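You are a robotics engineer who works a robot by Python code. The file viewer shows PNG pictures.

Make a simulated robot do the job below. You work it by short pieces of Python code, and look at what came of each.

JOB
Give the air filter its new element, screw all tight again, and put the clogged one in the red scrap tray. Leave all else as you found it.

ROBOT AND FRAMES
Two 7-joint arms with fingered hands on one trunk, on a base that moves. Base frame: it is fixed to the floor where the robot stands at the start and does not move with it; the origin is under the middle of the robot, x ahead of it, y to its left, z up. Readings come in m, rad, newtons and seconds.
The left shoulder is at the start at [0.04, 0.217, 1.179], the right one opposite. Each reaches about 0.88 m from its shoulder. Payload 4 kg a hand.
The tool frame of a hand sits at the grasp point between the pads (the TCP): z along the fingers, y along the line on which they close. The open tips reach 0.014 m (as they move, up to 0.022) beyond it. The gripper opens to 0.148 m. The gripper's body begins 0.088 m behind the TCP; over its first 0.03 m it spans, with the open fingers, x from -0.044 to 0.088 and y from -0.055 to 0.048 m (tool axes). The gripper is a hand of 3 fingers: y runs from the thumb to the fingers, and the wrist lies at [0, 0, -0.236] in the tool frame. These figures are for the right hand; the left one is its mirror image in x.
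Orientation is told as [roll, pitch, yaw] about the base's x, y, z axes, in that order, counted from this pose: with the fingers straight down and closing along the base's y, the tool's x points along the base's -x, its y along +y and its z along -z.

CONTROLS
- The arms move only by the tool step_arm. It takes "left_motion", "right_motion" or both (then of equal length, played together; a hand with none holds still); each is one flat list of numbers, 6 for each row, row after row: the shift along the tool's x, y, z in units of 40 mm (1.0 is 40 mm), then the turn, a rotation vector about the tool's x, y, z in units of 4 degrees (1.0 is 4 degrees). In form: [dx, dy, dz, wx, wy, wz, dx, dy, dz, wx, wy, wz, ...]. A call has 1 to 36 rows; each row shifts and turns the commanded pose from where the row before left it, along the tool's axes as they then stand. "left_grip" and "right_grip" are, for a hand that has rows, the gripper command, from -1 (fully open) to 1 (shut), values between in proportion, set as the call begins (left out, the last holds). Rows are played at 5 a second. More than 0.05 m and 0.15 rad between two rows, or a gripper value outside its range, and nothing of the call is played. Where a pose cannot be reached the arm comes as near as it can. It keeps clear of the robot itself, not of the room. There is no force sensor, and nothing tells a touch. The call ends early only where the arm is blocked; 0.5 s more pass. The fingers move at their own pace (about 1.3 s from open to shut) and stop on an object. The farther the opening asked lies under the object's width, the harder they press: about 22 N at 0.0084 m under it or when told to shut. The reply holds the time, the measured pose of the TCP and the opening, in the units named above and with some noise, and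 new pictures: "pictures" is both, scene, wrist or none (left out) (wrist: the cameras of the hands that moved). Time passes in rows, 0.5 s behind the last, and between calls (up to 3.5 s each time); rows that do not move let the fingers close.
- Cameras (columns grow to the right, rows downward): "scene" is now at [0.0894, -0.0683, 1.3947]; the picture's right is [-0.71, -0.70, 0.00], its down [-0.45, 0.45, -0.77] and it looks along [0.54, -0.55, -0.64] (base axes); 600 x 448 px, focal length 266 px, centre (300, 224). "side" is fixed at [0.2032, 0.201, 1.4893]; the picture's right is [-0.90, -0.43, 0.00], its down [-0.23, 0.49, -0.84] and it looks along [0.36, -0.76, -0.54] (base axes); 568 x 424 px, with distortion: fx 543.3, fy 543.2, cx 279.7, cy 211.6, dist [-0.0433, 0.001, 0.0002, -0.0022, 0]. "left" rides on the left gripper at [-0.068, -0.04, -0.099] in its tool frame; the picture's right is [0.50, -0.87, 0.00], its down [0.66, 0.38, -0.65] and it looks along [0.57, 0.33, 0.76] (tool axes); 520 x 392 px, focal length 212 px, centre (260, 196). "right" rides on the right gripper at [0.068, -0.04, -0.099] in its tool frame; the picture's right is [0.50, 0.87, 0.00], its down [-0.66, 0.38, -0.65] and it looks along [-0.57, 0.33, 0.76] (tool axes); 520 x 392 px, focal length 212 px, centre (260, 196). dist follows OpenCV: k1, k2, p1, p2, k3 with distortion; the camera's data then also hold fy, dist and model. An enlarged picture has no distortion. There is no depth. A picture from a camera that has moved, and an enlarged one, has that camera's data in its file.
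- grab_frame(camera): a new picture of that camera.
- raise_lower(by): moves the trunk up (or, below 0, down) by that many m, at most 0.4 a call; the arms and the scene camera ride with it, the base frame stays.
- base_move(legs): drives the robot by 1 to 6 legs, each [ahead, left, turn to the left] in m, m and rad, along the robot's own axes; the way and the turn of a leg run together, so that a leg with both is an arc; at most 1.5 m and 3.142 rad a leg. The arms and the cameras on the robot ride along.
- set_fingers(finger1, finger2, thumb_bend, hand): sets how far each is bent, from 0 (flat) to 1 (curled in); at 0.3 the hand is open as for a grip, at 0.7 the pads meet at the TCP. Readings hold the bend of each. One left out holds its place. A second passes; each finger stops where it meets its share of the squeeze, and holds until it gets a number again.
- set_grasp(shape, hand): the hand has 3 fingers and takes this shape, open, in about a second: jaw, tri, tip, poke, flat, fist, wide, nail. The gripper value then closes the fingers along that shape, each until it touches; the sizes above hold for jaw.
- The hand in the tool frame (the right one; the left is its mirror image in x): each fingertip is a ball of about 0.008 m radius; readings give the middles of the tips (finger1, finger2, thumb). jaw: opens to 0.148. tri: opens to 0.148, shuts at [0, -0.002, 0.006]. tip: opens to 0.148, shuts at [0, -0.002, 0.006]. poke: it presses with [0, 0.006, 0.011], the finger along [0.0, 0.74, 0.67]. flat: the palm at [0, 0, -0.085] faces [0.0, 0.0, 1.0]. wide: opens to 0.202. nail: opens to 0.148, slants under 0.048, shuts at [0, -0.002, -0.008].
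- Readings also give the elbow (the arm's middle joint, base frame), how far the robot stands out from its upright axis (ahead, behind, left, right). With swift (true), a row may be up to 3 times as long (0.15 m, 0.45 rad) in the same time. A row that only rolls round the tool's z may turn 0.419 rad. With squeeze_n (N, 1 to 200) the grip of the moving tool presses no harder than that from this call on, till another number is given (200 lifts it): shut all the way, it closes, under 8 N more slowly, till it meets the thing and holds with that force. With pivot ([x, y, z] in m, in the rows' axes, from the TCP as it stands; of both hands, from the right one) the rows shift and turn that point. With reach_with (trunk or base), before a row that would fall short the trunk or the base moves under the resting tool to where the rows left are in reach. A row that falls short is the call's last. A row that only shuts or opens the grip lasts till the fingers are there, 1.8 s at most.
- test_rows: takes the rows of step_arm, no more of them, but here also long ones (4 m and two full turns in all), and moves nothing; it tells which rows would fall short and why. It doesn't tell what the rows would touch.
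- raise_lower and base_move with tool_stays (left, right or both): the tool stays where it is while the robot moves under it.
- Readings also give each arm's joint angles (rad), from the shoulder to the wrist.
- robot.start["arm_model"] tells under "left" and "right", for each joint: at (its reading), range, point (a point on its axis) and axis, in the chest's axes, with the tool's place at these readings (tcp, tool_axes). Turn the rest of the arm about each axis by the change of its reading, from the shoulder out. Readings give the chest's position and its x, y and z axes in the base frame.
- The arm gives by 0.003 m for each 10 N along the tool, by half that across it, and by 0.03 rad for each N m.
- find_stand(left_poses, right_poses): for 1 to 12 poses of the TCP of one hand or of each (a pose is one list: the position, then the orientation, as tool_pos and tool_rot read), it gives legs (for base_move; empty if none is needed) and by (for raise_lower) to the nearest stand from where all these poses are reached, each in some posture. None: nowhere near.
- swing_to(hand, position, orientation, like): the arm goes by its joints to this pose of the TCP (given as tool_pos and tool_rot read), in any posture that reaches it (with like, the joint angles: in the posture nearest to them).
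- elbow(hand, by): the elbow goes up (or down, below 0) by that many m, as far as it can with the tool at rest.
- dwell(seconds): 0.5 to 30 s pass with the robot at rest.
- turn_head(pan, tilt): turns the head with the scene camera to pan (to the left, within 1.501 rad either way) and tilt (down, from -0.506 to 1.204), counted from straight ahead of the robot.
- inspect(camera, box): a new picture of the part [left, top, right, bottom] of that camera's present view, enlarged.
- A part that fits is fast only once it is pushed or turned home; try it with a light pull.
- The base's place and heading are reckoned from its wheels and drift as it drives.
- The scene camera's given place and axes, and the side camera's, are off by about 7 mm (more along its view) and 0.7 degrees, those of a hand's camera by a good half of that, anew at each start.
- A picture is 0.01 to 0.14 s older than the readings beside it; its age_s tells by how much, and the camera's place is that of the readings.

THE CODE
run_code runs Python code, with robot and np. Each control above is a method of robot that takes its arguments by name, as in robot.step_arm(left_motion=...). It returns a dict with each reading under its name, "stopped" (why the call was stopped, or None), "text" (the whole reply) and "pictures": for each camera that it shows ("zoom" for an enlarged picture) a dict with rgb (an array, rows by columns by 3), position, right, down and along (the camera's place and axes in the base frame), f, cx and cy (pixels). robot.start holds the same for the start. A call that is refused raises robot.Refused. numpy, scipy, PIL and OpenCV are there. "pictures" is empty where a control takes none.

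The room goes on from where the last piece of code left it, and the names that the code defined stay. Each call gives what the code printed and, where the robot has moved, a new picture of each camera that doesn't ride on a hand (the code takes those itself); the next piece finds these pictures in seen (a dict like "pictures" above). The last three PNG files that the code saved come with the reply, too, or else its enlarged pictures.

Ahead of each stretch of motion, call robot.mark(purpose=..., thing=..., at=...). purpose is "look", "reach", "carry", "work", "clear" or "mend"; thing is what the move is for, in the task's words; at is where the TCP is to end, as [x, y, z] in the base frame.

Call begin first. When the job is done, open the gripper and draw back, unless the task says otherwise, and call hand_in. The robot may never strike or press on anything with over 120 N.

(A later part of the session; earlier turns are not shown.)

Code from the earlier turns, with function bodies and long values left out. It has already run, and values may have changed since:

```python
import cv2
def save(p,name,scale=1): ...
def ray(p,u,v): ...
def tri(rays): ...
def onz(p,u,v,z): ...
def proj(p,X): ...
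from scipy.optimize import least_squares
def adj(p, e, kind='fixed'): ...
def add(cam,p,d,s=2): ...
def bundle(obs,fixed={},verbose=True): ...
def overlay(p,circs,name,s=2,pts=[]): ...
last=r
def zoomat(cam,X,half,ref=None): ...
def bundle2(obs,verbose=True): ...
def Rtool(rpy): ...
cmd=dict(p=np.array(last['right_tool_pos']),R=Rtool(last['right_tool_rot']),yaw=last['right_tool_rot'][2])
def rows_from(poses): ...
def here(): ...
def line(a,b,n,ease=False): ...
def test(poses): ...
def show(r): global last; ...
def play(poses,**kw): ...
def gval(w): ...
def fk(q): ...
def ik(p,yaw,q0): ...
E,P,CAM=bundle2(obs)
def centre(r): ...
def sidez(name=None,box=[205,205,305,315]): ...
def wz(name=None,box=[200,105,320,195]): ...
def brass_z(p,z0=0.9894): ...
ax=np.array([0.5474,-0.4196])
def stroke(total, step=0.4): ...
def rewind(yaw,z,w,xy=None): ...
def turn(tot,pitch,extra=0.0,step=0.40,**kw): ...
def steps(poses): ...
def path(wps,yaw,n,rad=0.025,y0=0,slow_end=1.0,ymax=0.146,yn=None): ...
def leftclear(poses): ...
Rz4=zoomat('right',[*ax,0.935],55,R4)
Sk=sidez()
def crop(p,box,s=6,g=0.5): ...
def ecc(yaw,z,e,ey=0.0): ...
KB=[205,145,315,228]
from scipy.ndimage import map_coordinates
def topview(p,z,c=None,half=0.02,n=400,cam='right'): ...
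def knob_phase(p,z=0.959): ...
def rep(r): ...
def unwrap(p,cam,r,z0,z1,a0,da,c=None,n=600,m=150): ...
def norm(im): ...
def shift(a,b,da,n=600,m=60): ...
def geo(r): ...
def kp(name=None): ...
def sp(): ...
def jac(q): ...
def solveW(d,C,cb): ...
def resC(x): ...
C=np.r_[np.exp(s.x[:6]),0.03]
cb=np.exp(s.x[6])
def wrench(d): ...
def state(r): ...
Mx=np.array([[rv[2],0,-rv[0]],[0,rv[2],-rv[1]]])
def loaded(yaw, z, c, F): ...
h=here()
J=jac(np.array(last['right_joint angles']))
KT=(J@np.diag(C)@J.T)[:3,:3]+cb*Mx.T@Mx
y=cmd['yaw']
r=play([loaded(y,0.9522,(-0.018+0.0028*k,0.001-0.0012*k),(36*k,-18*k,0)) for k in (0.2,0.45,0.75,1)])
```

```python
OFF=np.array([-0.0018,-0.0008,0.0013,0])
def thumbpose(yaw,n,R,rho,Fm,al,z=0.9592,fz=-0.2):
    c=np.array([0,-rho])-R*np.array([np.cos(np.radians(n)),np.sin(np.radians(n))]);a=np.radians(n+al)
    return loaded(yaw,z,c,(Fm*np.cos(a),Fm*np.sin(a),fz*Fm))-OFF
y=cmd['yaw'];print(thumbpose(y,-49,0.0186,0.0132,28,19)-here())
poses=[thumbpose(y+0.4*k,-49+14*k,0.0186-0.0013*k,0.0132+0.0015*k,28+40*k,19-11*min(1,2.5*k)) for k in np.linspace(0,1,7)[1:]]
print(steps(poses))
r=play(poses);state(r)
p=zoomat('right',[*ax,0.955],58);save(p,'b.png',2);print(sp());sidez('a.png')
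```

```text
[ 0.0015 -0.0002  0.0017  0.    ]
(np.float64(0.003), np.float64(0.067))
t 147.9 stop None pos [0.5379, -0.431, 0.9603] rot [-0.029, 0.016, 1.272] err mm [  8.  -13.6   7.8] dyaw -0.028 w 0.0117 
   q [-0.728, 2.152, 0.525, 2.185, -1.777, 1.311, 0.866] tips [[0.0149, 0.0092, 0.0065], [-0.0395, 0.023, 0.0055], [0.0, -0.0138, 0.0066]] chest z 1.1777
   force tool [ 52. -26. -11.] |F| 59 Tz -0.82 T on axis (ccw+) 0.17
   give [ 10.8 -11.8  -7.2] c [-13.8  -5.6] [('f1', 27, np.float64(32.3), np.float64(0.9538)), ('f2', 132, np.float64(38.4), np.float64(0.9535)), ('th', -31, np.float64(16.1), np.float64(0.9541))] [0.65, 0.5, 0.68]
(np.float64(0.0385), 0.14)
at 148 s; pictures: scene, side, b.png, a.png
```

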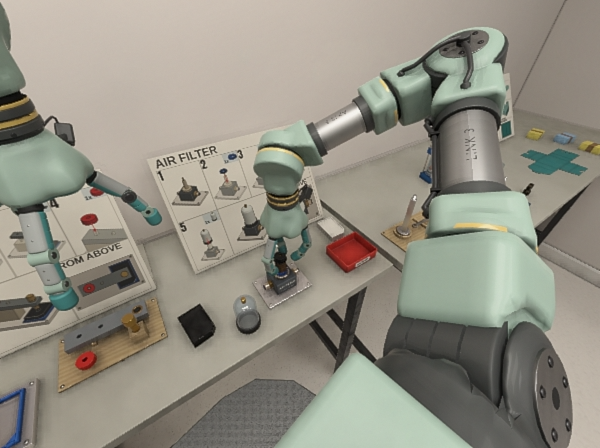

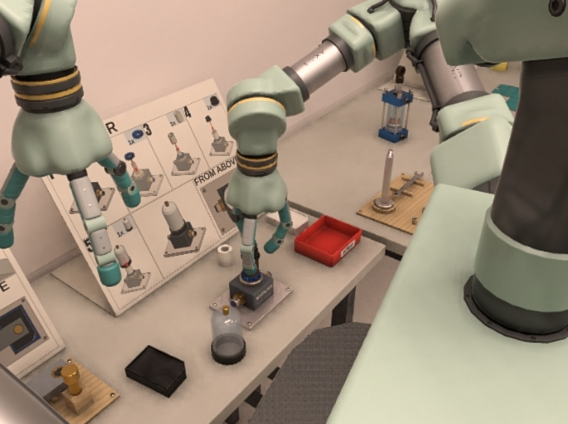

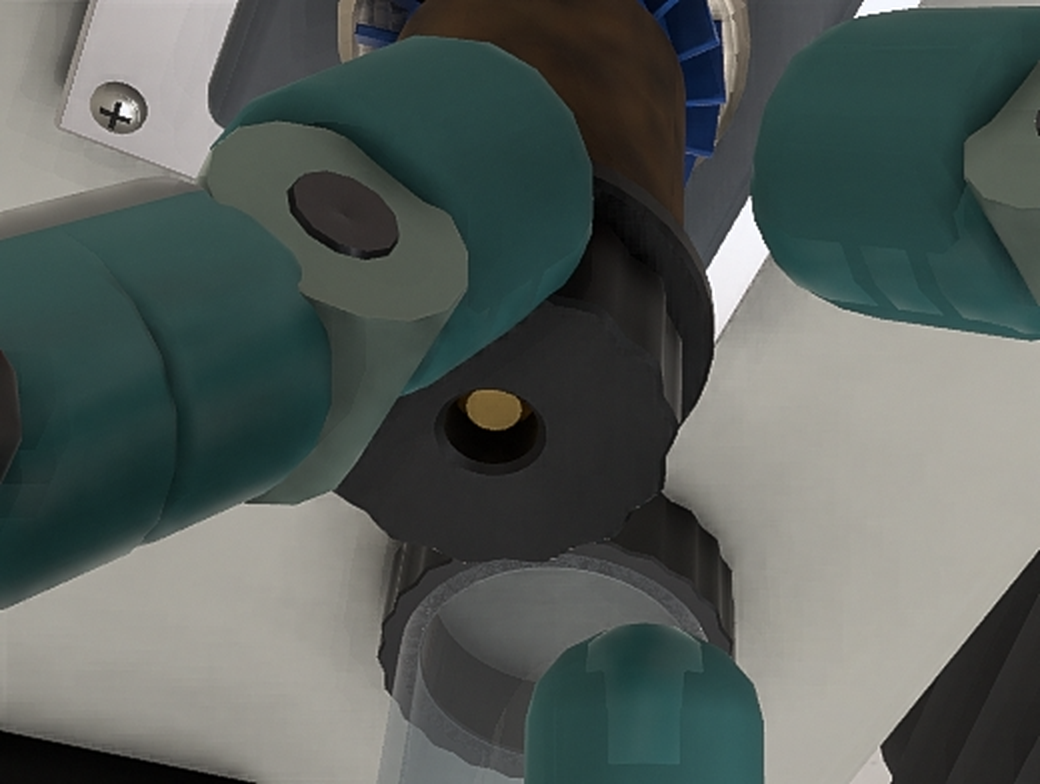

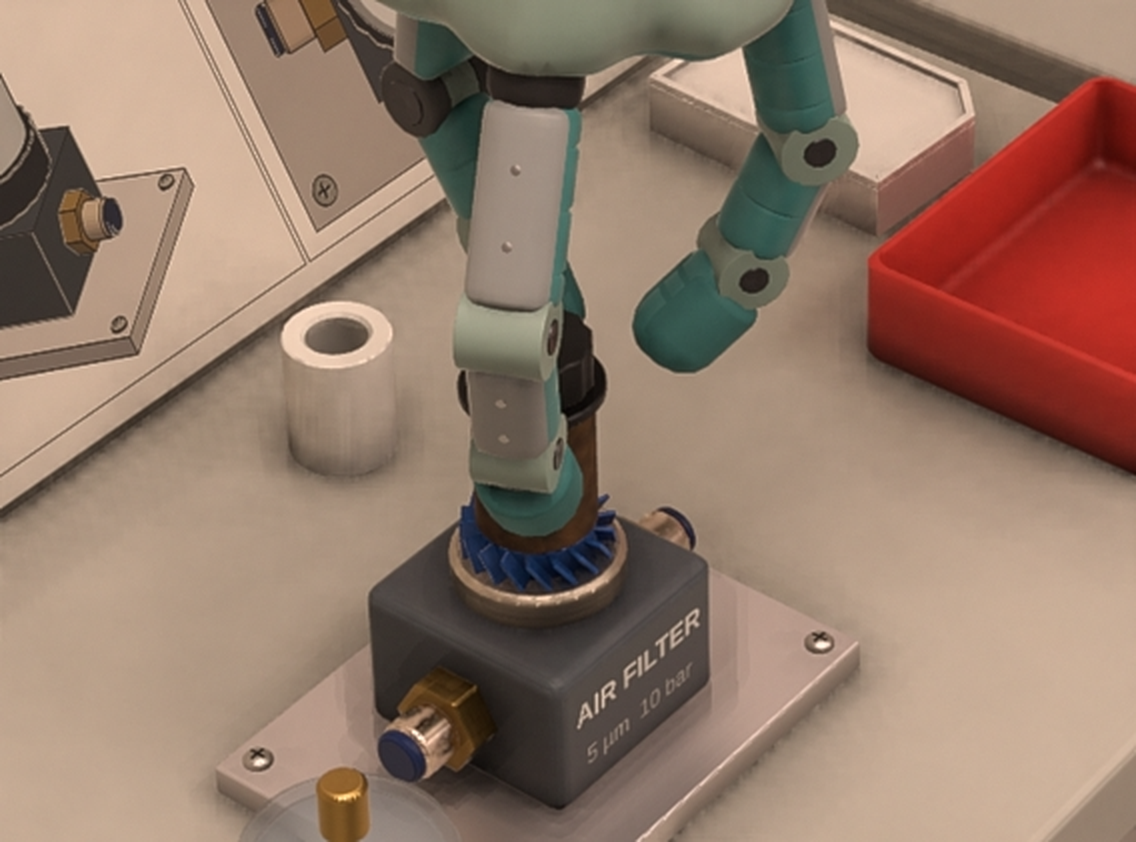

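```python
r=robot.set_fingers(finger2=0.74,hand='right');show(r);state(r)
y=cmd['yaw'];h=here()
def bend_push(h,dF):
    return h-np.r_[KT@(Rtool([0,0,h[3]])@np.array(dF,float)),0]
poses=[bend_push(h,(14*k,15*k,0)) for k in (0.25,0.5,0.75,1)]
r=play(poses);state(r)
p=zoomat('right',[*ax,0.955],58);save(p,'b.png',2);sidez('a.png')
```

```text
t 149.3 stop None pos [0.5368, -0.4304, 0.9604] rot [-0.024, 0.012, 1.269] err mm [  6.9 -13.    7.9] dyaw -0.031 w 0.0136 
   q [-0.726, 2.149, 0.525, 2.183, -1.77, 1.312, 0.862] tips [[0.0149, 0.0092, 0.0065], [-0.0163, 0.0117, 0.0068], [-0.0005, -0.0147, 0.007]] chest z 1.1773
   force tool [ 53. -21. -16.] |F| 59 Tz -0.88 T on axis (ccw+) 0.24
   give [ 10.5 -10.6  -7.5] c [-13.5  -6.8] [('f1', 29, np.float64(32.6), np.float64(0.9539)), ('f2', 99, np.float64(18.7), np.float64(0.9531)), ('th', -31, np.float64(15.3), np.float64(0.9537))] [0.65, 0.63, 0.67]
t 150.4 stop None pos [0.5366, -0.4304, 0.9607] rot [-0.003, 0.012, 1.267] err mm [ -1.6 -14.6   3.6] dyaw -0.033 w 0.0132 
   q [-0.742, 2.162, 0.532, 2.157, -1.738, 1.314, 0.84] tips [[0.0149, 0.0092, 0.0065], [-0.0167, 0.0135, 0.0062], [-0.0003, -0.0154, 0.006]] chest z 1.1784
   force tool [ 60. -10. -10.] |F| 62 Tz -0.86 T on axis (ccw+) 0.3
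   give [14.5 -2.8 -3.4] c [-13.6  -7.1] [('f1', 30, np.float64(32.8), np.float64(0.9544)), ('f2', 99, np.float64(20.8), np.float64(0.9543)), ('th', -32, np.float64(15.7), np.float64(0.9547))] [0.65, 0.63, 0.66]
at 150 s; pictures: scene, side, b.png, a.png
```

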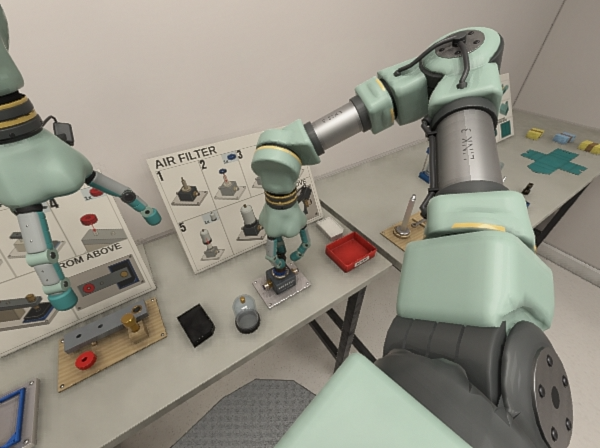

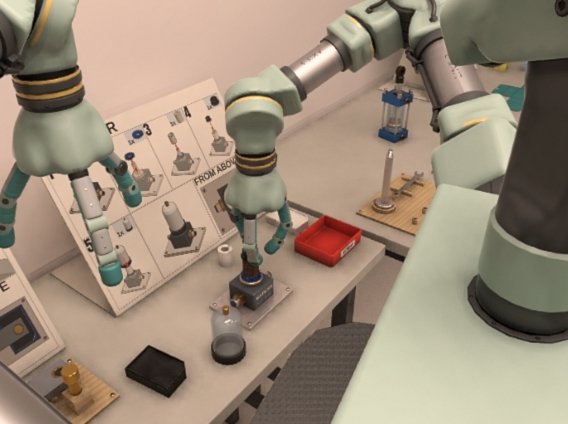

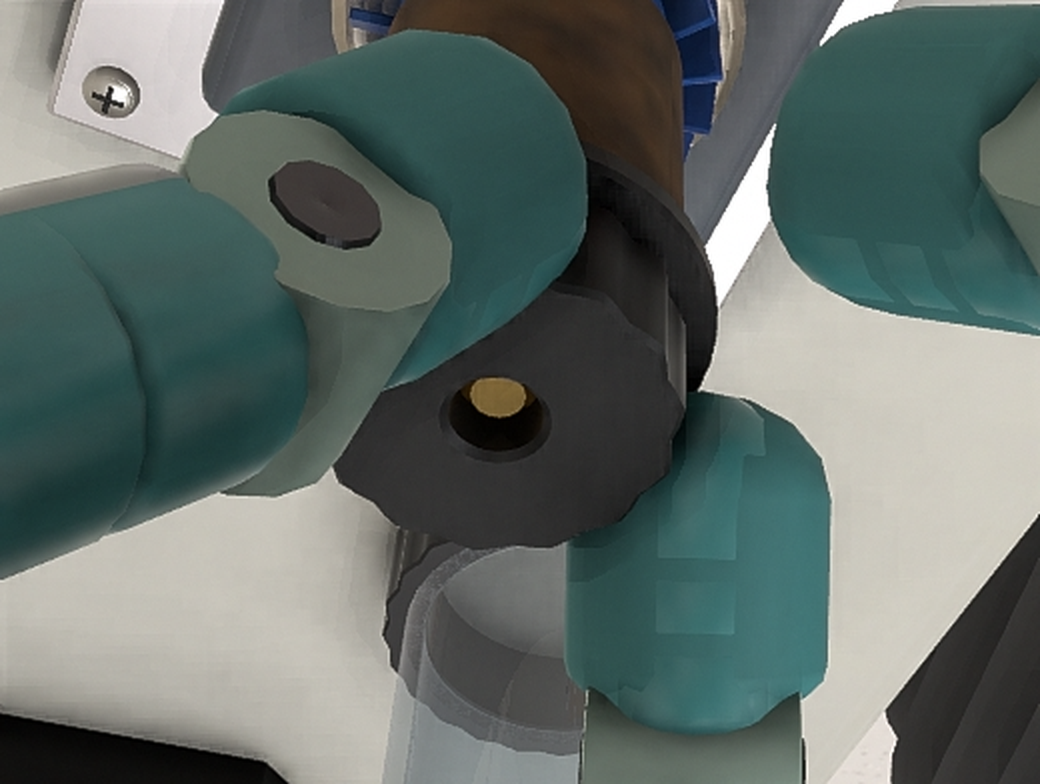

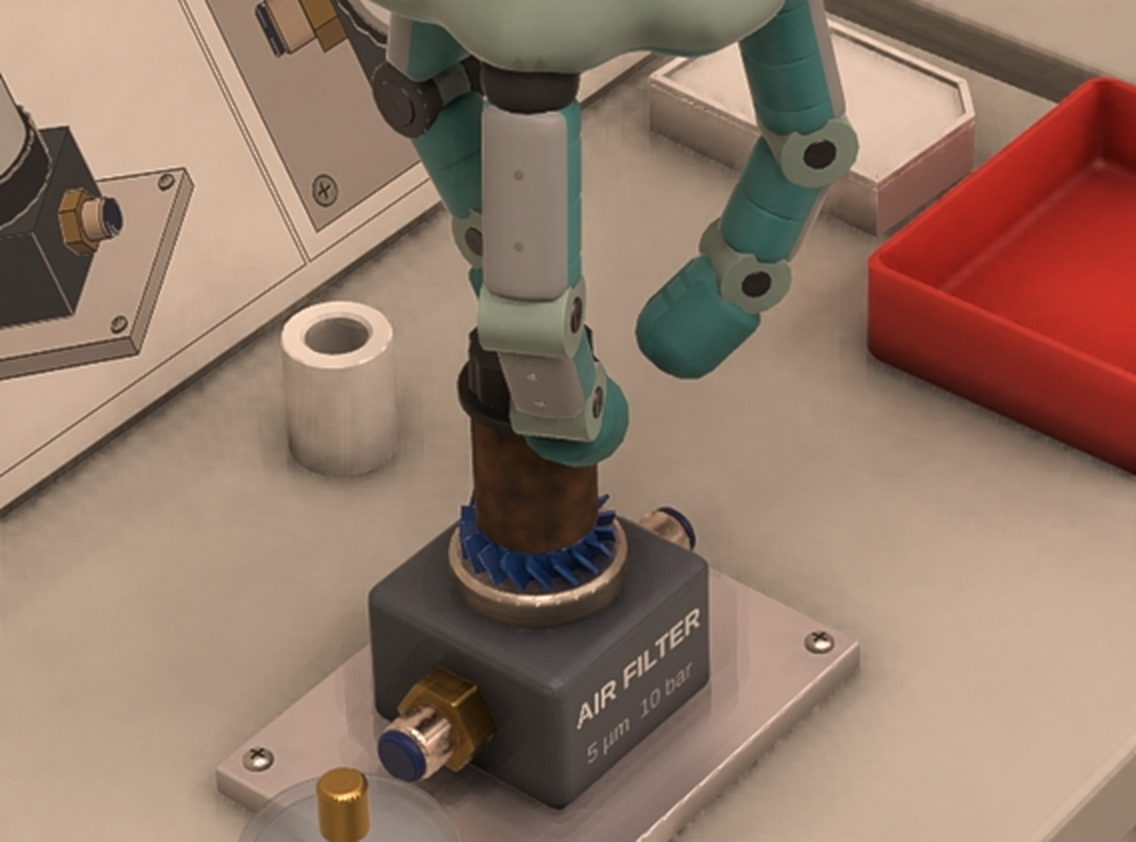

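```python
h=here()
r=play([bend_push(h,(7*k,14*k,0)) for k in (0.33,0.66,1)]);state(r)
p=zoomat('right',[*ax,0.955],58);save(p,'b.png',2);sidez('a.png')
```

```text
t 151.5 stop None pos [0.5415, -0.429, 0.9604] rot [0.008, 0.017, 1.27] err mm [ -3.8 -13.5  -0.3] dyaw -0.03 w 0.0118 
   q [-0.766, 2.168, 0.562, 2.135, -1.733, 1.337, 0.819] tips [[0.0149, 0.0092, 0.0065], [-0.0128, 0.0156, 0.0057], [-0.0003, -0.0139, 0.005]] chest z 1.1787
   force tool [58. -9. -1.] |F| 59 Tz -0.72 T on axis (ccw+) 0.45
   give [14.  -0.4  0.5] c [-10.8  -2.9] [('f1', 25, np.float64(28.4), np.float64(0.9542)), ('f2', 96, np.float64(18.6), np.float64(0.9546)), ('th', -46, np.float64(15.2), np.float64(0.9553))] [0.65, 0.64, 0.66]
at 151 s; pictures: scene, side, b.png, a.png
```

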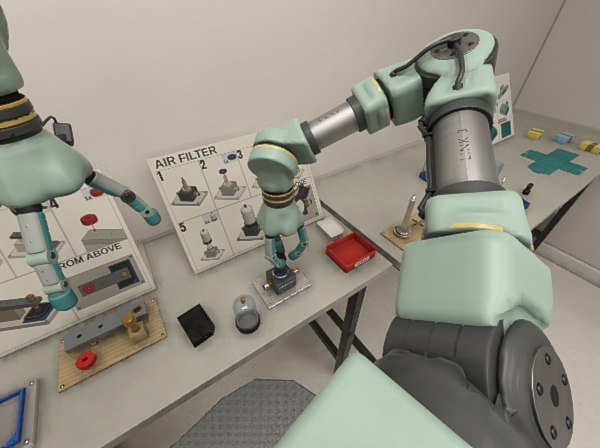

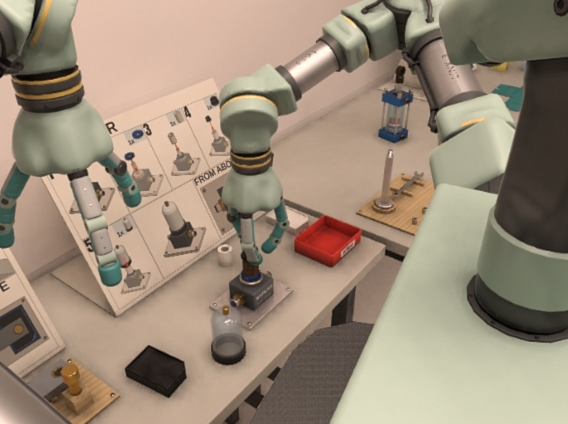

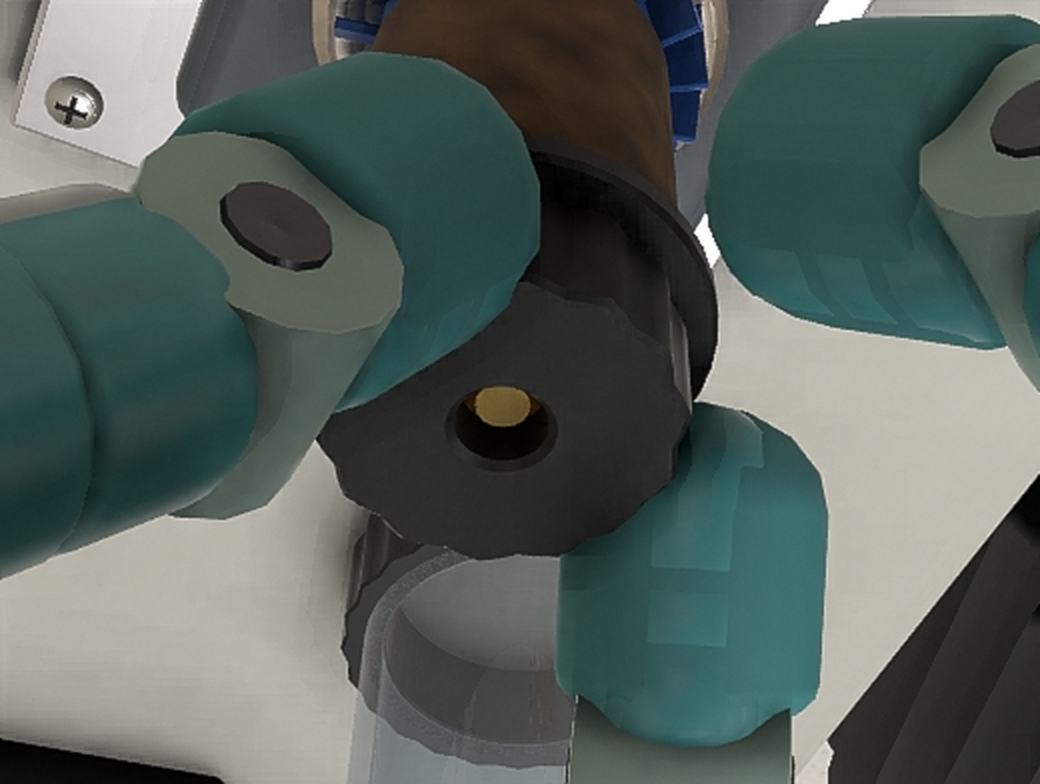

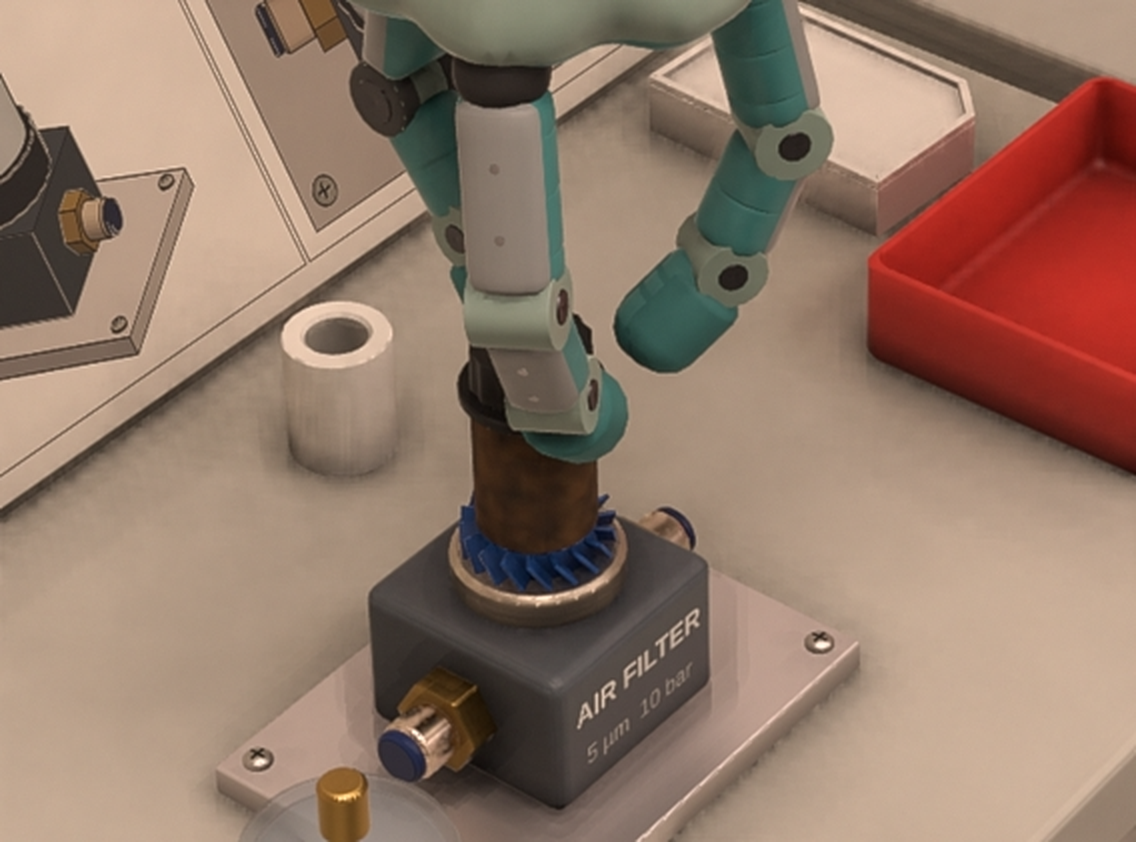

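```python
def phase2(p,z=0.959,span=(-1.2,1.2),name=None):
    im=topview(p,z).astype(float);s=0.04/399
    q=CAM('right',p);d=ax-q['position'][:2];a0=np.arctan2(d[1],d[0])
    g=cv2.GaussianBlur(im,(0,0),0.8)
    A=a0+np.linspace(*span,260);rr=np.linspace(0.0095,0.0165,200);pts=[]
    for a in A:
        v=np.stack([map_coordinates(g[...,k],[199.5-rr*np.cos(a)/s,199.5-rr*np.sin(a)/s],order=1) for k in range(3)],1)
        e=np.linalg.norm(v-v[:10].mean(0),axis=1)>16;pts.append(rr[e.argmax()] if e.any() else np.nan)
    pts=np.array(pts);ok=np.isfinite(pts)&(pts>0.0105);xy=np.c_[pts*np.cos(A),pts*np.sin(A)][ok]
    def res(x):
        d=xy-x[:2];a=np.arctan2(d[:,1],d[:,0]);return np.r_[(np.linalg.norm(d,axis=1)-x[2]-x[3]*np.cos(14*a)-x[4]*np.sin(14*a))*1000,(x[2]-0.0129)*5000]
    x=least_squares(res,[0,0,0.0129,0,0],loss='soft_l1',f_scale=0.1).x
    return round(np.arctan2(x[4],x[3])/14,3),np.round(x[:3]*1000,2),round(np.hypot(x[3],x[4])*1000,2)
print(phase2(Rz4),phase2(p))
save(np.hstack([topview(Rz4,0.959),topview(p,0.959)]),'a.png',1.5)
```

```text
(np.float64(-0.206), array([-0.23, -0.24, 12.85]), np.float64(0.32)) (np.float64(-0.152), array([-0.39, -0.24, 12.72]), np.float64(0.27))
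at 151 s; pictures: a.png
```

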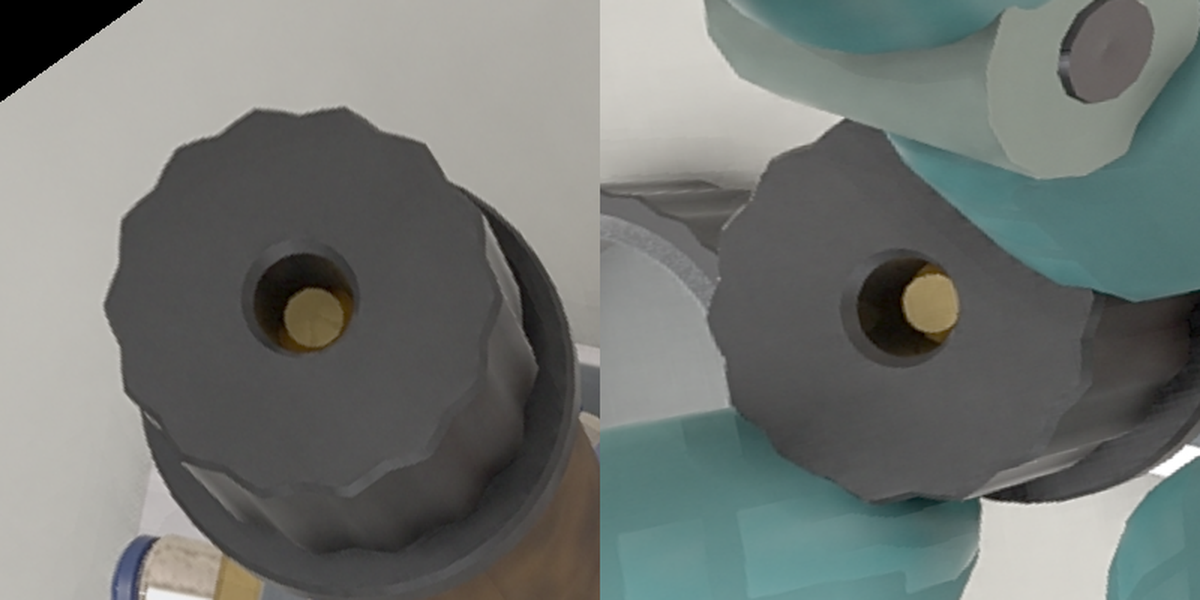

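```python
y=cmd['yaw'];h=here()
def tp(k): return thumbpose(y+0.3*k,-46+13*k,0.0152-0.0007*k,0.0139+0.001*k,59+28*k,37-16*min(1,1.5*k),fz=-0.02-0.08*k)
poses=[tp(k)-tp(0)+h for k in np.linspace(0,1,6)[1:]]
r=play(poses);state(r)
p=zoomat('right',[*ax,0.955],58);save(p,'b.png',2);print(phase2(p),r['robot x, y, heading'])
```

```text
t 152.8 stop None pos [0.541, -0.4286, 0.9601] rot [-0.031, 0.02, 1.559] err mm [ 11.6 -15.9   7.4] dyaw -0.041 w 0.0152 
   q [-0.73, 2.157, 0.531, 2.189, -1.777, 1.3, 0.595] tips [[0.0149, 0.0092, 0.0065], [-0.0108, 0.014, 0.006], [-0.0001, -0.0171, 0.0061]] chest z 1.178
   force tool [ 68. -21.  -5.] |F| 72 Tz -1.36 T on axis (ccw+) 0.74
   give [ 15.9 -12.   -6.7] c [-9.2 -6.1] [('f1', 32, np.float64(28.5), np.float64(0.9536)), ('f2', 95, np.float64(20.2), np.float64(0.9535)), ('th', -50, np.float64(14.3), np.float64(0.9545))] [0.65, 0.66, 0.65]
(np.float64(-0.213), array([-1.06, -1.12, 12.75]), np.float64(0.31)) [0.1503, -0.0824, -0.002]
at 153 s; pictures: scene, side, b.png
```

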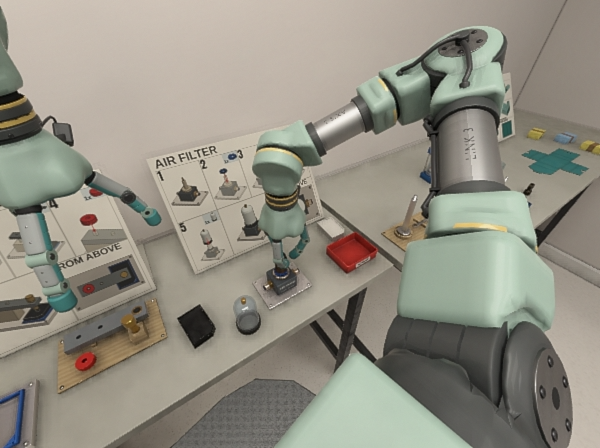

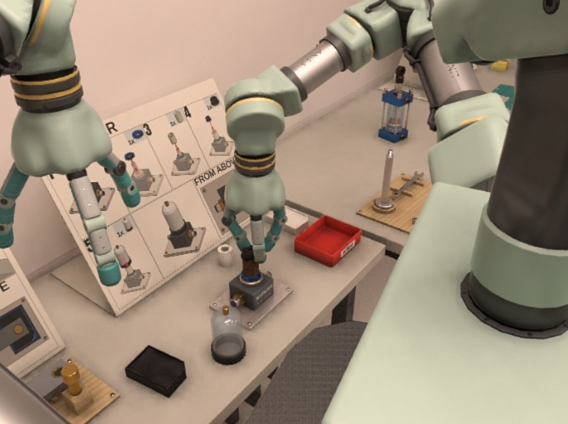

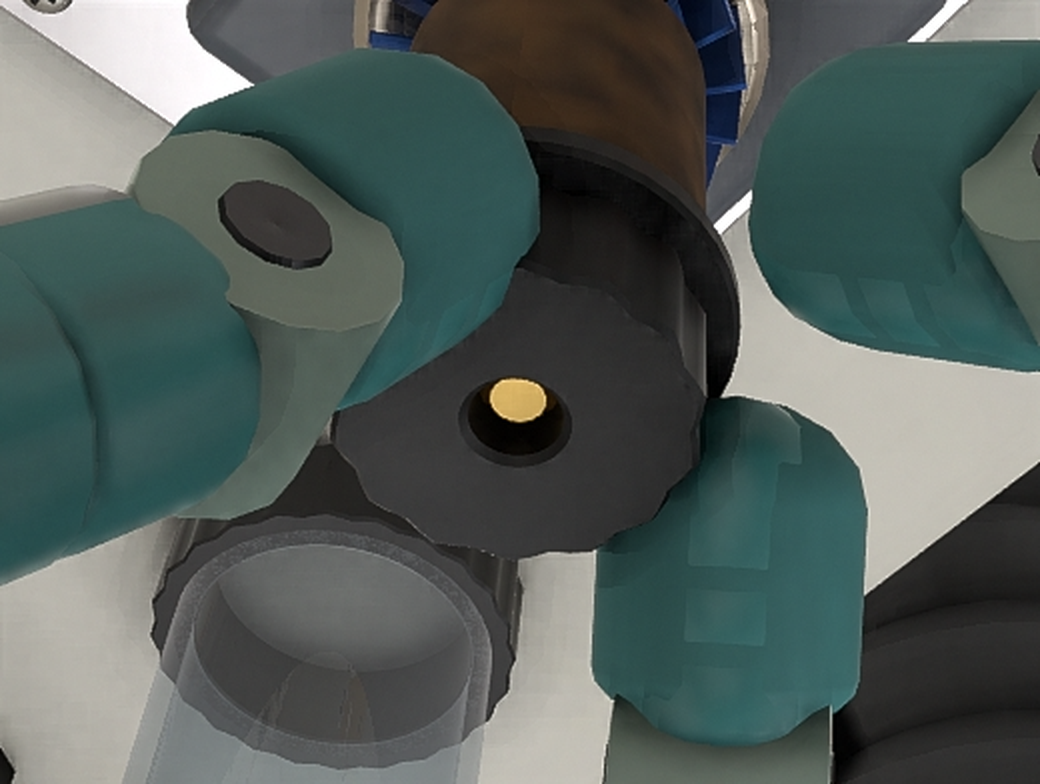

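```python
import inspect as _i
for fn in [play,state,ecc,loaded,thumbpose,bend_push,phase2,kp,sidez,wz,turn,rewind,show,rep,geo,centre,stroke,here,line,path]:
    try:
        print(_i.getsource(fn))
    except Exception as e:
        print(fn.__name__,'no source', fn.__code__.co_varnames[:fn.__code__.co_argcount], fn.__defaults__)
print(cmd)
print(KB)
print(last['text'] if isinstance(last,dict) else type(last))
```

```text
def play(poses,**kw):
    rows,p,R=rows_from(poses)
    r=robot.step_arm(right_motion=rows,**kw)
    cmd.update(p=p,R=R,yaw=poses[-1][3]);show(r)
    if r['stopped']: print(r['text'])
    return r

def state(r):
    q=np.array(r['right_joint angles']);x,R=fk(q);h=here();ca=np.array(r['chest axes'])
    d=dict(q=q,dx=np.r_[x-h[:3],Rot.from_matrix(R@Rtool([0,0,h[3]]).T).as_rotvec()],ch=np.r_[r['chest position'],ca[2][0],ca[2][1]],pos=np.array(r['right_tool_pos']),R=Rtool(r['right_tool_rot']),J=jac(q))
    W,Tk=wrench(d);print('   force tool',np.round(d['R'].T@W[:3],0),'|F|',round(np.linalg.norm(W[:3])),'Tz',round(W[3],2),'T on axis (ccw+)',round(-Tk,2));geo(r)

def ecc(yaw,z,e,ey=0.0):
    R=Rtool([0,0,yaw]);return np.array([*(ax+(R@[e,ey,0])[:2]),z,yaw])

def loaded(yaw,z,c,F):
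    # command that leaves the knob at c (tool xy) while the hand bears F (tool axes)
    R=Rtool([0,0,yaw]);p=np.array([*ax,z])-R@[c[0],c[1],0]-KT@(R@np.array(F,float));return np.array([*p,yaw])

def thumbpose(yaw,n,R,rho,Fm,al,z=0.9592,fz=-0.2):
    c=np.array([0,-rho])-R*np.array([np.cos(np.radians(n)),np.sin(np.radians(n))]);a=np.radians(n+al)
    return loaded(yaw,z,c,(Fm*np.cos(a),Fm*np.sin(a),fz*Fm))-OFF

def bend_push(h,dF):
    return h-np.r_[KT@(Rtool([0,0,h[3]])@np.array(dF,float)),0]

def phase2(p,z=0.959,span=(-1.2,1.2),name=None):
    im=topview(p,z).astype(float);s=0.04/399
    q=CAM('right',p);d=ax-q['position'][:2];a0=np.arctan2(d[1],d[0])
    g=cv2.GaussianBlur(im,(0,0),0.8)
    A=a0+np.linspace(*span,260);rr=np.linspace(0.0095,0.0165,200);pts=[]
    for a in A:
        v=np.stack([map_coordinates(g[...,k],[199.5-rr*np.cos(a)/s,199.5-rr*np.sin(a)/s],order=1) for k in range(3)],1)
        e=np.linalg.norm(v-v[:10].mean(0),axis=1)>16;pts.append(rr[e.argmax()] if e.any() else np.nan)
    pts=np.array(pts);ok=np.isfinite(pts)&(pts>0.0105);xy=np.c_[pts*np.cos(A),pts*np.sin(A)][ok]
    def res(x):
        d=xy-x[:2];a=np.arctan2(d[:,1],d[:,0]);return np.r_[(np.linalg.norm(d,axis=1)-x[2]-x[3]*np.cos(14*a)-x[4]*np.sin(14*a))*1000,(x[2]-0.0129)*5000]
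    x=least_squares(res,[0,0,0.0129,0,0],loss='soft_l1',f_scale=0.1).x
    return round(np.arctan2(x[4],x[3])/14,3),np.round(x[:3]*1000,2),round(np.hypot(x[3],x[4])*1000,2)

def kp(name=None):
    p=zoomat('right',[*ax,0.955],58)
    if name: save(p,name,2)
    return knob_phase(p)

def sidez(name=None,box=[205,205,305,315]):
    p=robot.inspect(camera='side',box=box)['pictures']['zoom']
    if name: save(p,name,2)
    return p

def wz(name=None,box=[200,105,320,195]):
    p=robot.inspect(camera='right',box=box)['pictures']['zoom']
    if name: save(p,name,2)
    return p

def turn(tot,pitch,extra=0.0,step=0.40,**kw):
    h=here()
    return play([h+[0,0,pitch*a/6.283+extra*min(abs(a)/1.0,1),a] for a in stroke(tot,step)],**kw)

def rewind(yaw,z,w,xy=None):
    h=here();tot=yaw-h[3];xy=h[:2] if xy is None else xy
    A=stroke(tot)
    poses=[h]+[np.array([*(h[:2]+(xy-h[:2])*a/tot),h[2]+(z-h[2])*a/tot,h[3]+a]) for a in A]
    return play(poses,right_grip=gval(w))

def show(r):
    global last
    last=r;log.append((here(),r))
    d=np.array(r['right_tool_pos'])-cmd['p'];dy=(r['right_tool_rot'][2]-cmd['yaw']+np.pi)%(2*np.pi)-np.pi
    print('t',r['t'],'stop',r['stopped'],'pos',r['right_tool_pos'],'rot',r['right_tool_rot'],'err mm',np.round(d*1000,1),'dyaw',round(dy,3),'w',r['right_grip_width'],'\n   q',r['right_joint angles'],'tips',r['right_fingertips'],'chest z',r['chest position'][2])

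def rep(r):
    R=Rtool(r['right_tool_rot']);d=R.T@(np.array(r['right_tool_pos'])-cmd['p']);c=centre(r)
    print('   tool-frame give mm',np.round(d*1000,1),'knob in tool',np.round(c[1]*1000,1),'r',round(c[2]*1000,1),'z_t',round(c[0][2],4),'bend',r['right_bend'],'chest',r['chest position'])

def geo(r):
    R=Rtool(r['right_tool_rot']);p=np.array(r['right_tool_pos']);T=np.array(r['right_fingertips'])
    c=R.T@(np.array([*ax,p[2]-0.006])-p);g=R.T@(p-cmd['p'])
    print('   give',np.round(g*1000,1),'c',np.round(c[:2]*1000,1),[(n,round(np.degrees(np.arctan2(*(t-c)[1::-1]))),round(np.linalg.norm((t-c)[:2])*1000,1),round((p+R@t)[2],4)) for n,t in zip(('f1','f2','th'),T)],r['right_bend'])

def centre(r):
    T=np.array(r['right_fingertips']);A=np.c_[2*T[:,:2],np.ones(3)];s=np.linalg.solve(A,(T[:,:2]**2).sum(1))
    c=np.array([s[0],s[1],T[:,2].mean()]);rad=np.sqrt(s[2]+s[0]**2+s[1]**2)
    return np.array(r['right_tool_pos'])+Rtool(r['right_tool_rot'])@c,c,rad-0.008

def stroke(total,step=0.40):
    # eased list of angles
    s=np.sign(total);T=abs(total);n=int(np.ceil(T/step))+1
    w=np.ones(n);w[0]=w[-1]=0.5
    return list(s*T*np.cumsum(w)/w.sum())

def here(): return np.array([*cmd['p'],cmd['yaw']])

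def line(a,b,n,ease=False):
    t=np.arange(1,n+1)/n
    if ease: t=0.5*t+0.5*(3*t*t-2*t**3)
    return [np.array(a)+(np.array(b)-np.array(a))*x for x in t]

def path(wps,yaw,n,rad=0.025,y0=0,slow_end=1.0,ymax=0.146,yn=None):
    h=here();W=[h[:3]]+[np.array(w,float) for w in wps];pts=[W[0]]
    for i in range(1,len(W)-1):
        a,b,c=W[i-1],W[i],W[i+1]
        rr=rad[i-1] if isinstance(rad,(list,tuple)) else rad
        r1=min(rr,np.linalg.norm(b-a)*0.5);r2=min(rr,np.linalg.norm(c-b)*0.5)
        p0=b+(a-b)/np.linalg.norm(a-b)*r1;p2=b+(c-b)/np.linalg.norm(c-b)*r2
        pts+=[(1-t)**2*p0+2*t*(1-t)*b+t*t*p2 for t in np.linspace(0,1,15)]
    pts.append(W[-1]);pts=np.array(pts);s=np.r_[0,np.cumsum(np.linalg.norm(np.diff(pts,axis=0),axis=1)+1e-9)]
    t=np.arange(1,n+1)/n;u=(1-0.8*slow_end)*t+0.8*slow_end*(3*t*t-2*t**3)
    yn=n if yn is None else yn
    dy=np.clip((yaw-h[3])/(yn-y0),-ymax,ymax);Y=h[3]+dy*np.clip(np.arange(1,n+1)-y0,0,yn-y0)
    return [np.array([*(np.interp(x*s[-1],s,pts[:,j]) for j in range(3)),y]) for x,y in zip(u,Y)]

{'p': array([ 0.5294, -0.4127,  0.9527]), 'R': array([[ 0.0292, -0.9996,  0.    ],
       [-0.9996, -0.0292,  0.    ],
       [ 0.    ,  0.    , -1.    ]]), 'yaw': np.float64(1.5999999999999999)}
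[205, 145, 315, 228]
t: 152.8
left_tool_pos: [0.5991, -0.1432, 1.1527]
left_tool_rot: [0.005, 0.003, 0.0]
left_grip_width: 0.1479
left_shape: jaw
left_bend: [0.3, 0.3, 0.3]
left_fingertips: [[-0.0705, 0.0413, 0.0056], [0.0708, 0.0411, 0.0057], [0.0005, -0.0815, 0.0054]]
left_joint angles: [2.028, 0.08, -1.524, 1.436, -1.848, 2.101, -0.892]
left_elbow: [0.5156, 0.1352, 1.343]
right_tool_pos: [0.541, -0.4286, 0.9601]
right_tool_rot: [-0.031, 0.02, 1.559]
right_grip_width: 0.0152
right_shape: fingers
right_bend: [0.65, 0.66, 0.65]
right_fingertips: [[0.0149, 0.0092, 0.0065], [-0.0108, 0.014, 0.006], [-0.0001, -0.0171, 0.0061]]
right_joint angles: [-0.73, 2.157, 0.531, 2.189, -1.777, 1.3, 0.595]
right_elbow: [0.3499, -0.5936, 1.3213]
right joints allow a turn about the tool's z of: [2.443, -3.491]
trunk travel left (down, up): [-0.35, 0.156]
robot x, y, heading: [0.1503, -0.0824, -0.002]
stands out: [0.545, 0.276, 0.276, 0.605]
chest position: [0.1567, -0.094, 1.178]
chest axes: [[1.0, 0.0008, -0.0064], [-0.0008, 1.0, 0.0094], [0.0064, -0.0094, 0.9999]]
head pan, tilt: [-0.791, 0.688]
at 153 s; pictures: none, as the robot has not moved
```

```python
pS=sidez('sA');pW=kp('wA');print(pW)
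pp=zoomat('right',[*ax,0.955],58);print(phase2(pp))
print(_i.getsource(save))
save(Sk,'Sk_ref',2) if isinstance(Sk,dict) else print(type(Sk))
```

```text
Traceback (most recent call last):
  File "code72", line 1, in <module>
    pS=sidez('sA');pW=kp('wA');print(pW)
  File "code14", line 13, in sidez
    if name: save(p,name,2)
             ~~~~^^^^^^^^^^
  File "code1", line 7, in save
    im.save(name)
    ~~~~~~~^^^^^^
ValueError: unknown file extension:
at 153 s; pictures: 280_zoom.png
```

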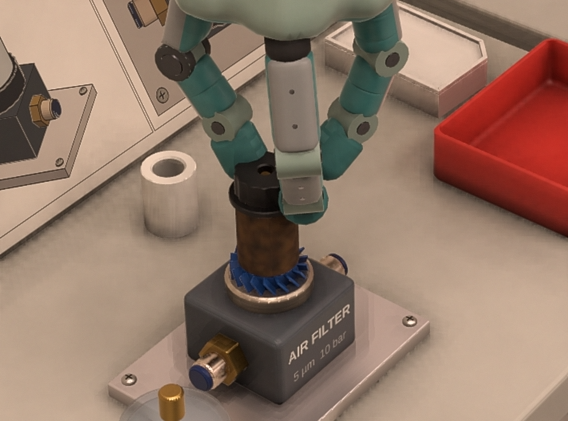

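```python
pS=zoomat('side',[*ax,0.945],40);save(pS,'sA.png',2)
pp=zoomat('right',[*ax,0.955],58);print(phase2(pp));save(pp,'wA.png',2)
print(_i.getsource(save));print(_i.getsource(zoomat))
print(type(Sk), Sk.keys() if isinstance(Sk,dict) else '')
save(Sk,'Sk_ref.png',2)
```

```text
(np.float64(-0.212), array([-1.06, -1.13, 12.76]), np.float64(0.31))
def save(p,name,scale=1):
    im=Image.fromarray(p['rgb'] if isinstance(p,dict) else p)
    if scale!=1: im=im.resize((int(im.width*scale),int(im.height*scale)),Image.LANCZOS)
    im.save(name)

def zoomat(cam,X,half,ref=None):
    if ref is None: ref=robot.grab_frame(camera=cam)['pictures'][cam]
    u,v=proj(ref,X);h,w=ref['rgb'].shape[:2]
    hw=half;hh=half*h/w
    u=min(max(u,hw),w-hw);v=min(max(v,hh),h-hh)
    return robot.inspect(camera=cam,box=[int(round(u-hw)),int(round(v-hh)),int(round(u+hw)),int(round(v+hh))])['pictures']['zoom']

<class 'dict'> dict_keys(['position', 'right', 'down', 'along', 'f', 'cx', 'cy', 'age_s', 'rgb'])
at 153 s; pictures: sA.png, wA.png, Sk_ref.png
```

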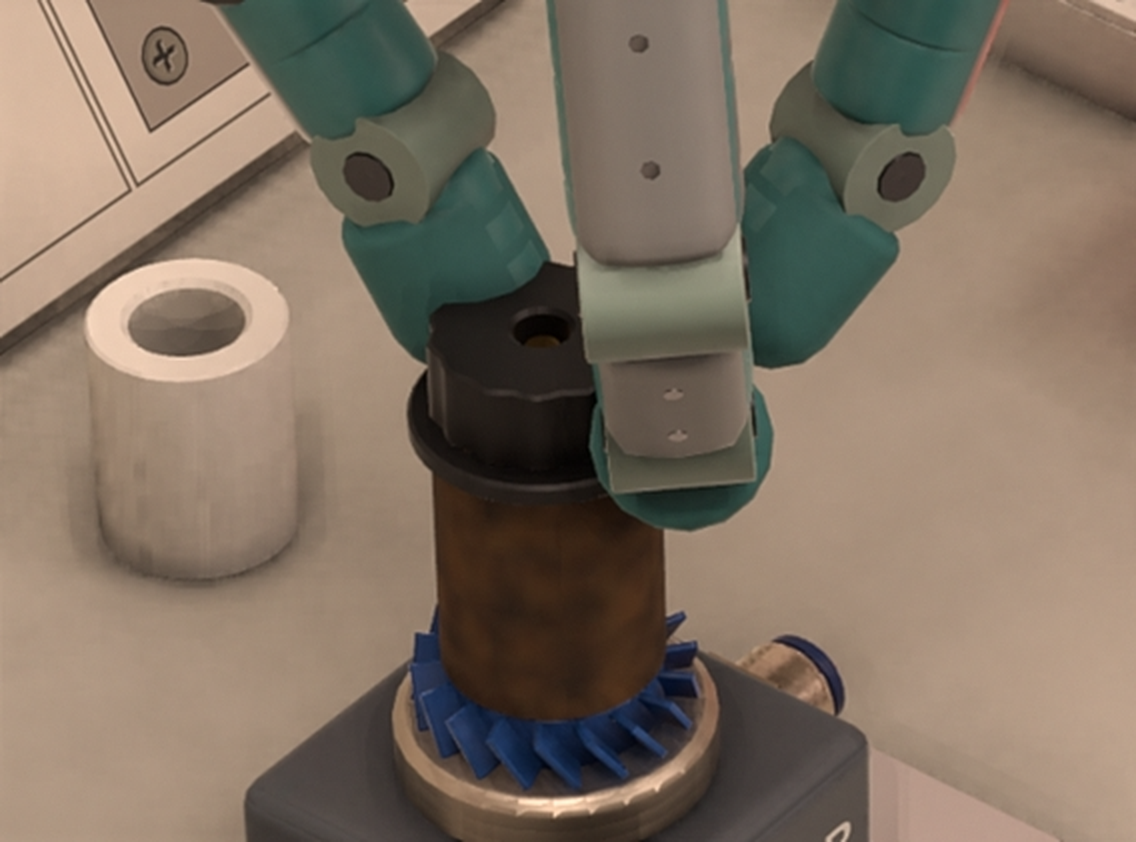

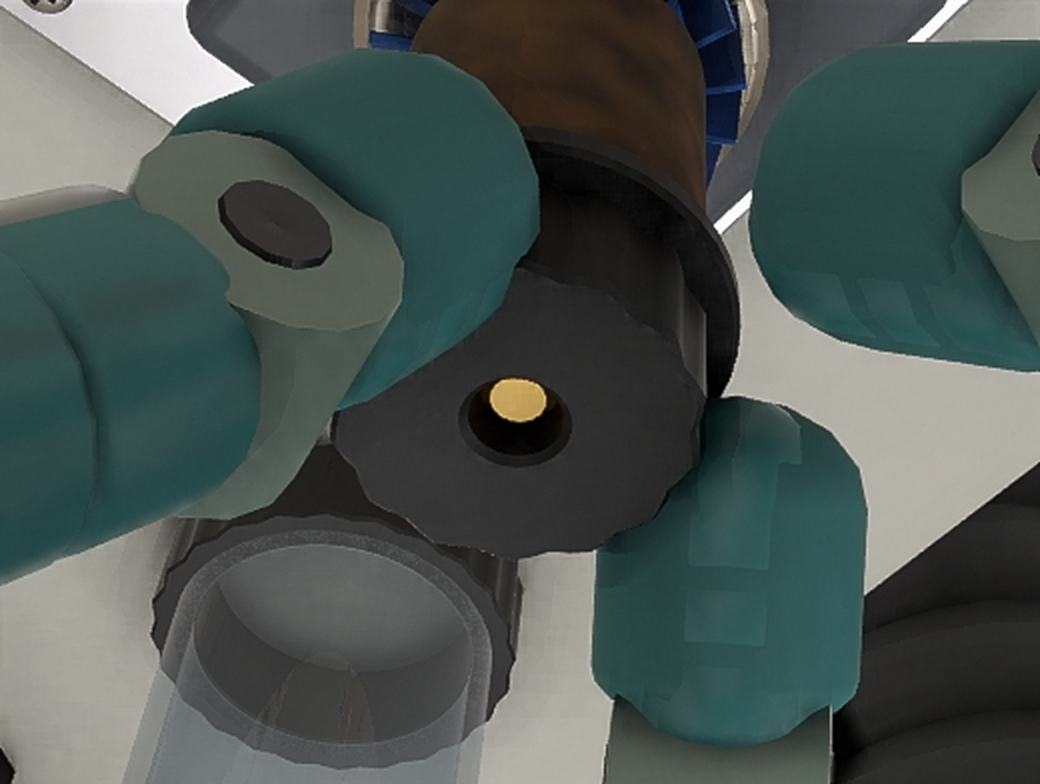

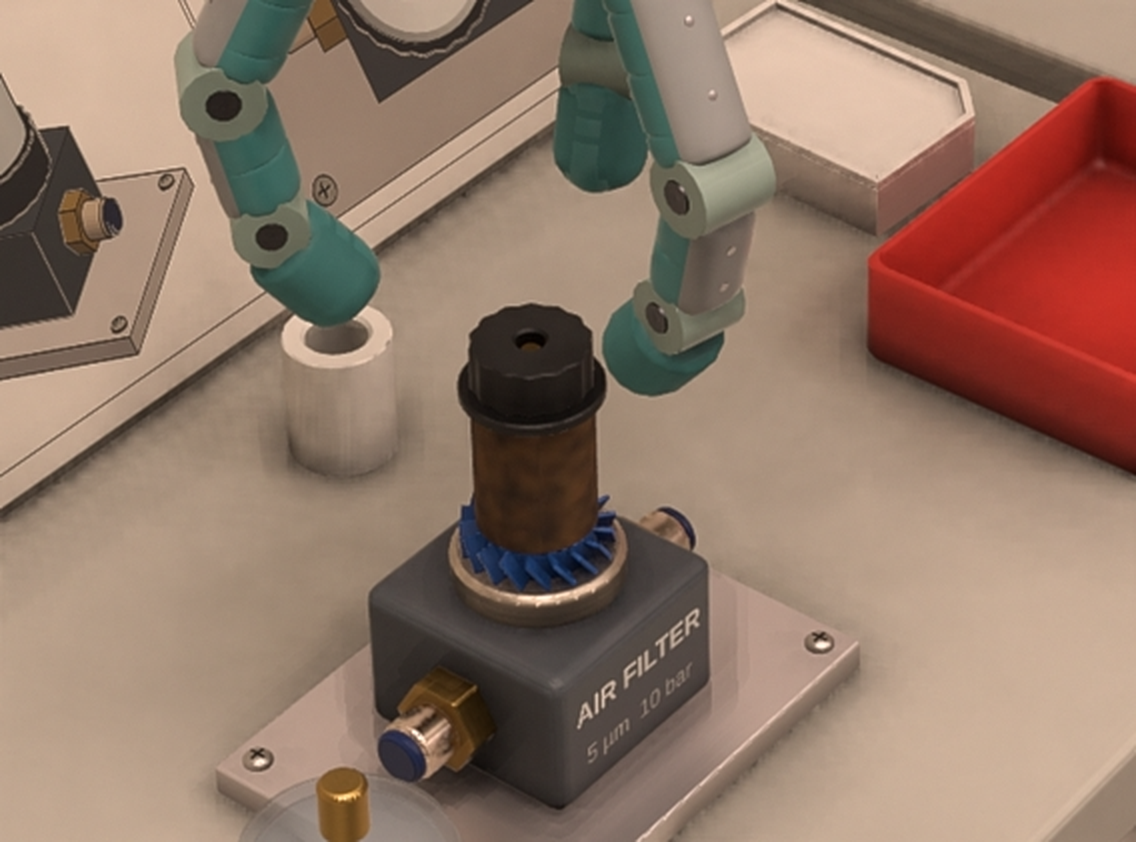

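```python
c0=(-0.0092,-0.0061);F0=(68,-21,-5)
h=here();L0=loaded(1.6,0.9592,c0,F0);print(L0-OFF,h)
poses=[h+loaded(1.6+a,0.9592,c0,F0)-L0 for a in (0.06,0.14,0.2)]
print(np.round(poses,4))
robot.mark(purpose='work',thing='knob',at=[0.5474,-0.4196,0.958])
r=play(poses);state(r)
pp=zoomat('right',[*ax,0.955],58);print(phase2(pp));save(pp,'wB.png',2)
pS2=zoomat('side',[*ax,0.945],40);save(pS2,'sB.png',2)
```

```text
[ 0.53   -0.4136  0.9542  1.6   ] [ 0.5294 -0.4127  0.9527  1.6   ]
[[ 0.5281 -0.4133  0.9518  1.66  ]
 [ 0.5265 -0.4141  0.9505  1.74  ]
 [ 0.5255 -0.4147  0.9495  1.8   ]]
t 153.7 stop None pos [0.5431, -0.4276, 0.9598] rot [-0.044, 0.026, 1.77] err mm [ 17.6 -12.9  10.3] dyaw -0.03 w 0.0157 
   q [-0.71, 2.154, 0.506, 2.203, -1.789, 1.276, 0.403] tips [[0.0149, 0.0092, 0.0065], [-0.0069, 0.0149, 0.0051], [-0.0005, -0.0193, 0.0062]] chest z 1.1796
Traceback (most recent call last):
  File "code75", line 6, in <module>
    r=play(poses);state(r)
                  ~~~~~^^^
  File "code62", line 5, in state
    W,Tk=wrench(d);print('   force tool',np.round(d['R'].T@W[:3],0),'|F|',round(np.linalg.norm(W[:3])),'Tz',round(W[3],2),'T on axis (ccw+)',round(-Tk,2));geo(r)
         ~~~~~~^^^
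  File "code61", line 23, in wrench
    W=solveW(d,C,cb)[0];c=ax-d['pos'][:2];return W,W[3]-(c[0]*W[1]-c[1]*W[0])
      ~~~~~~^^^^^^^^
  File "code61", line 11, in solveW
    A=np.vstack([K@B,Mx]);y=np.r_[d['dx']-x0,(d['ch']-c0)[3:]]
                                              ~~~~~~~^~~
ValueError: operands could not be broadcast together with shapes (5,) (2,)
at 154 s; pictures: scene, side
```

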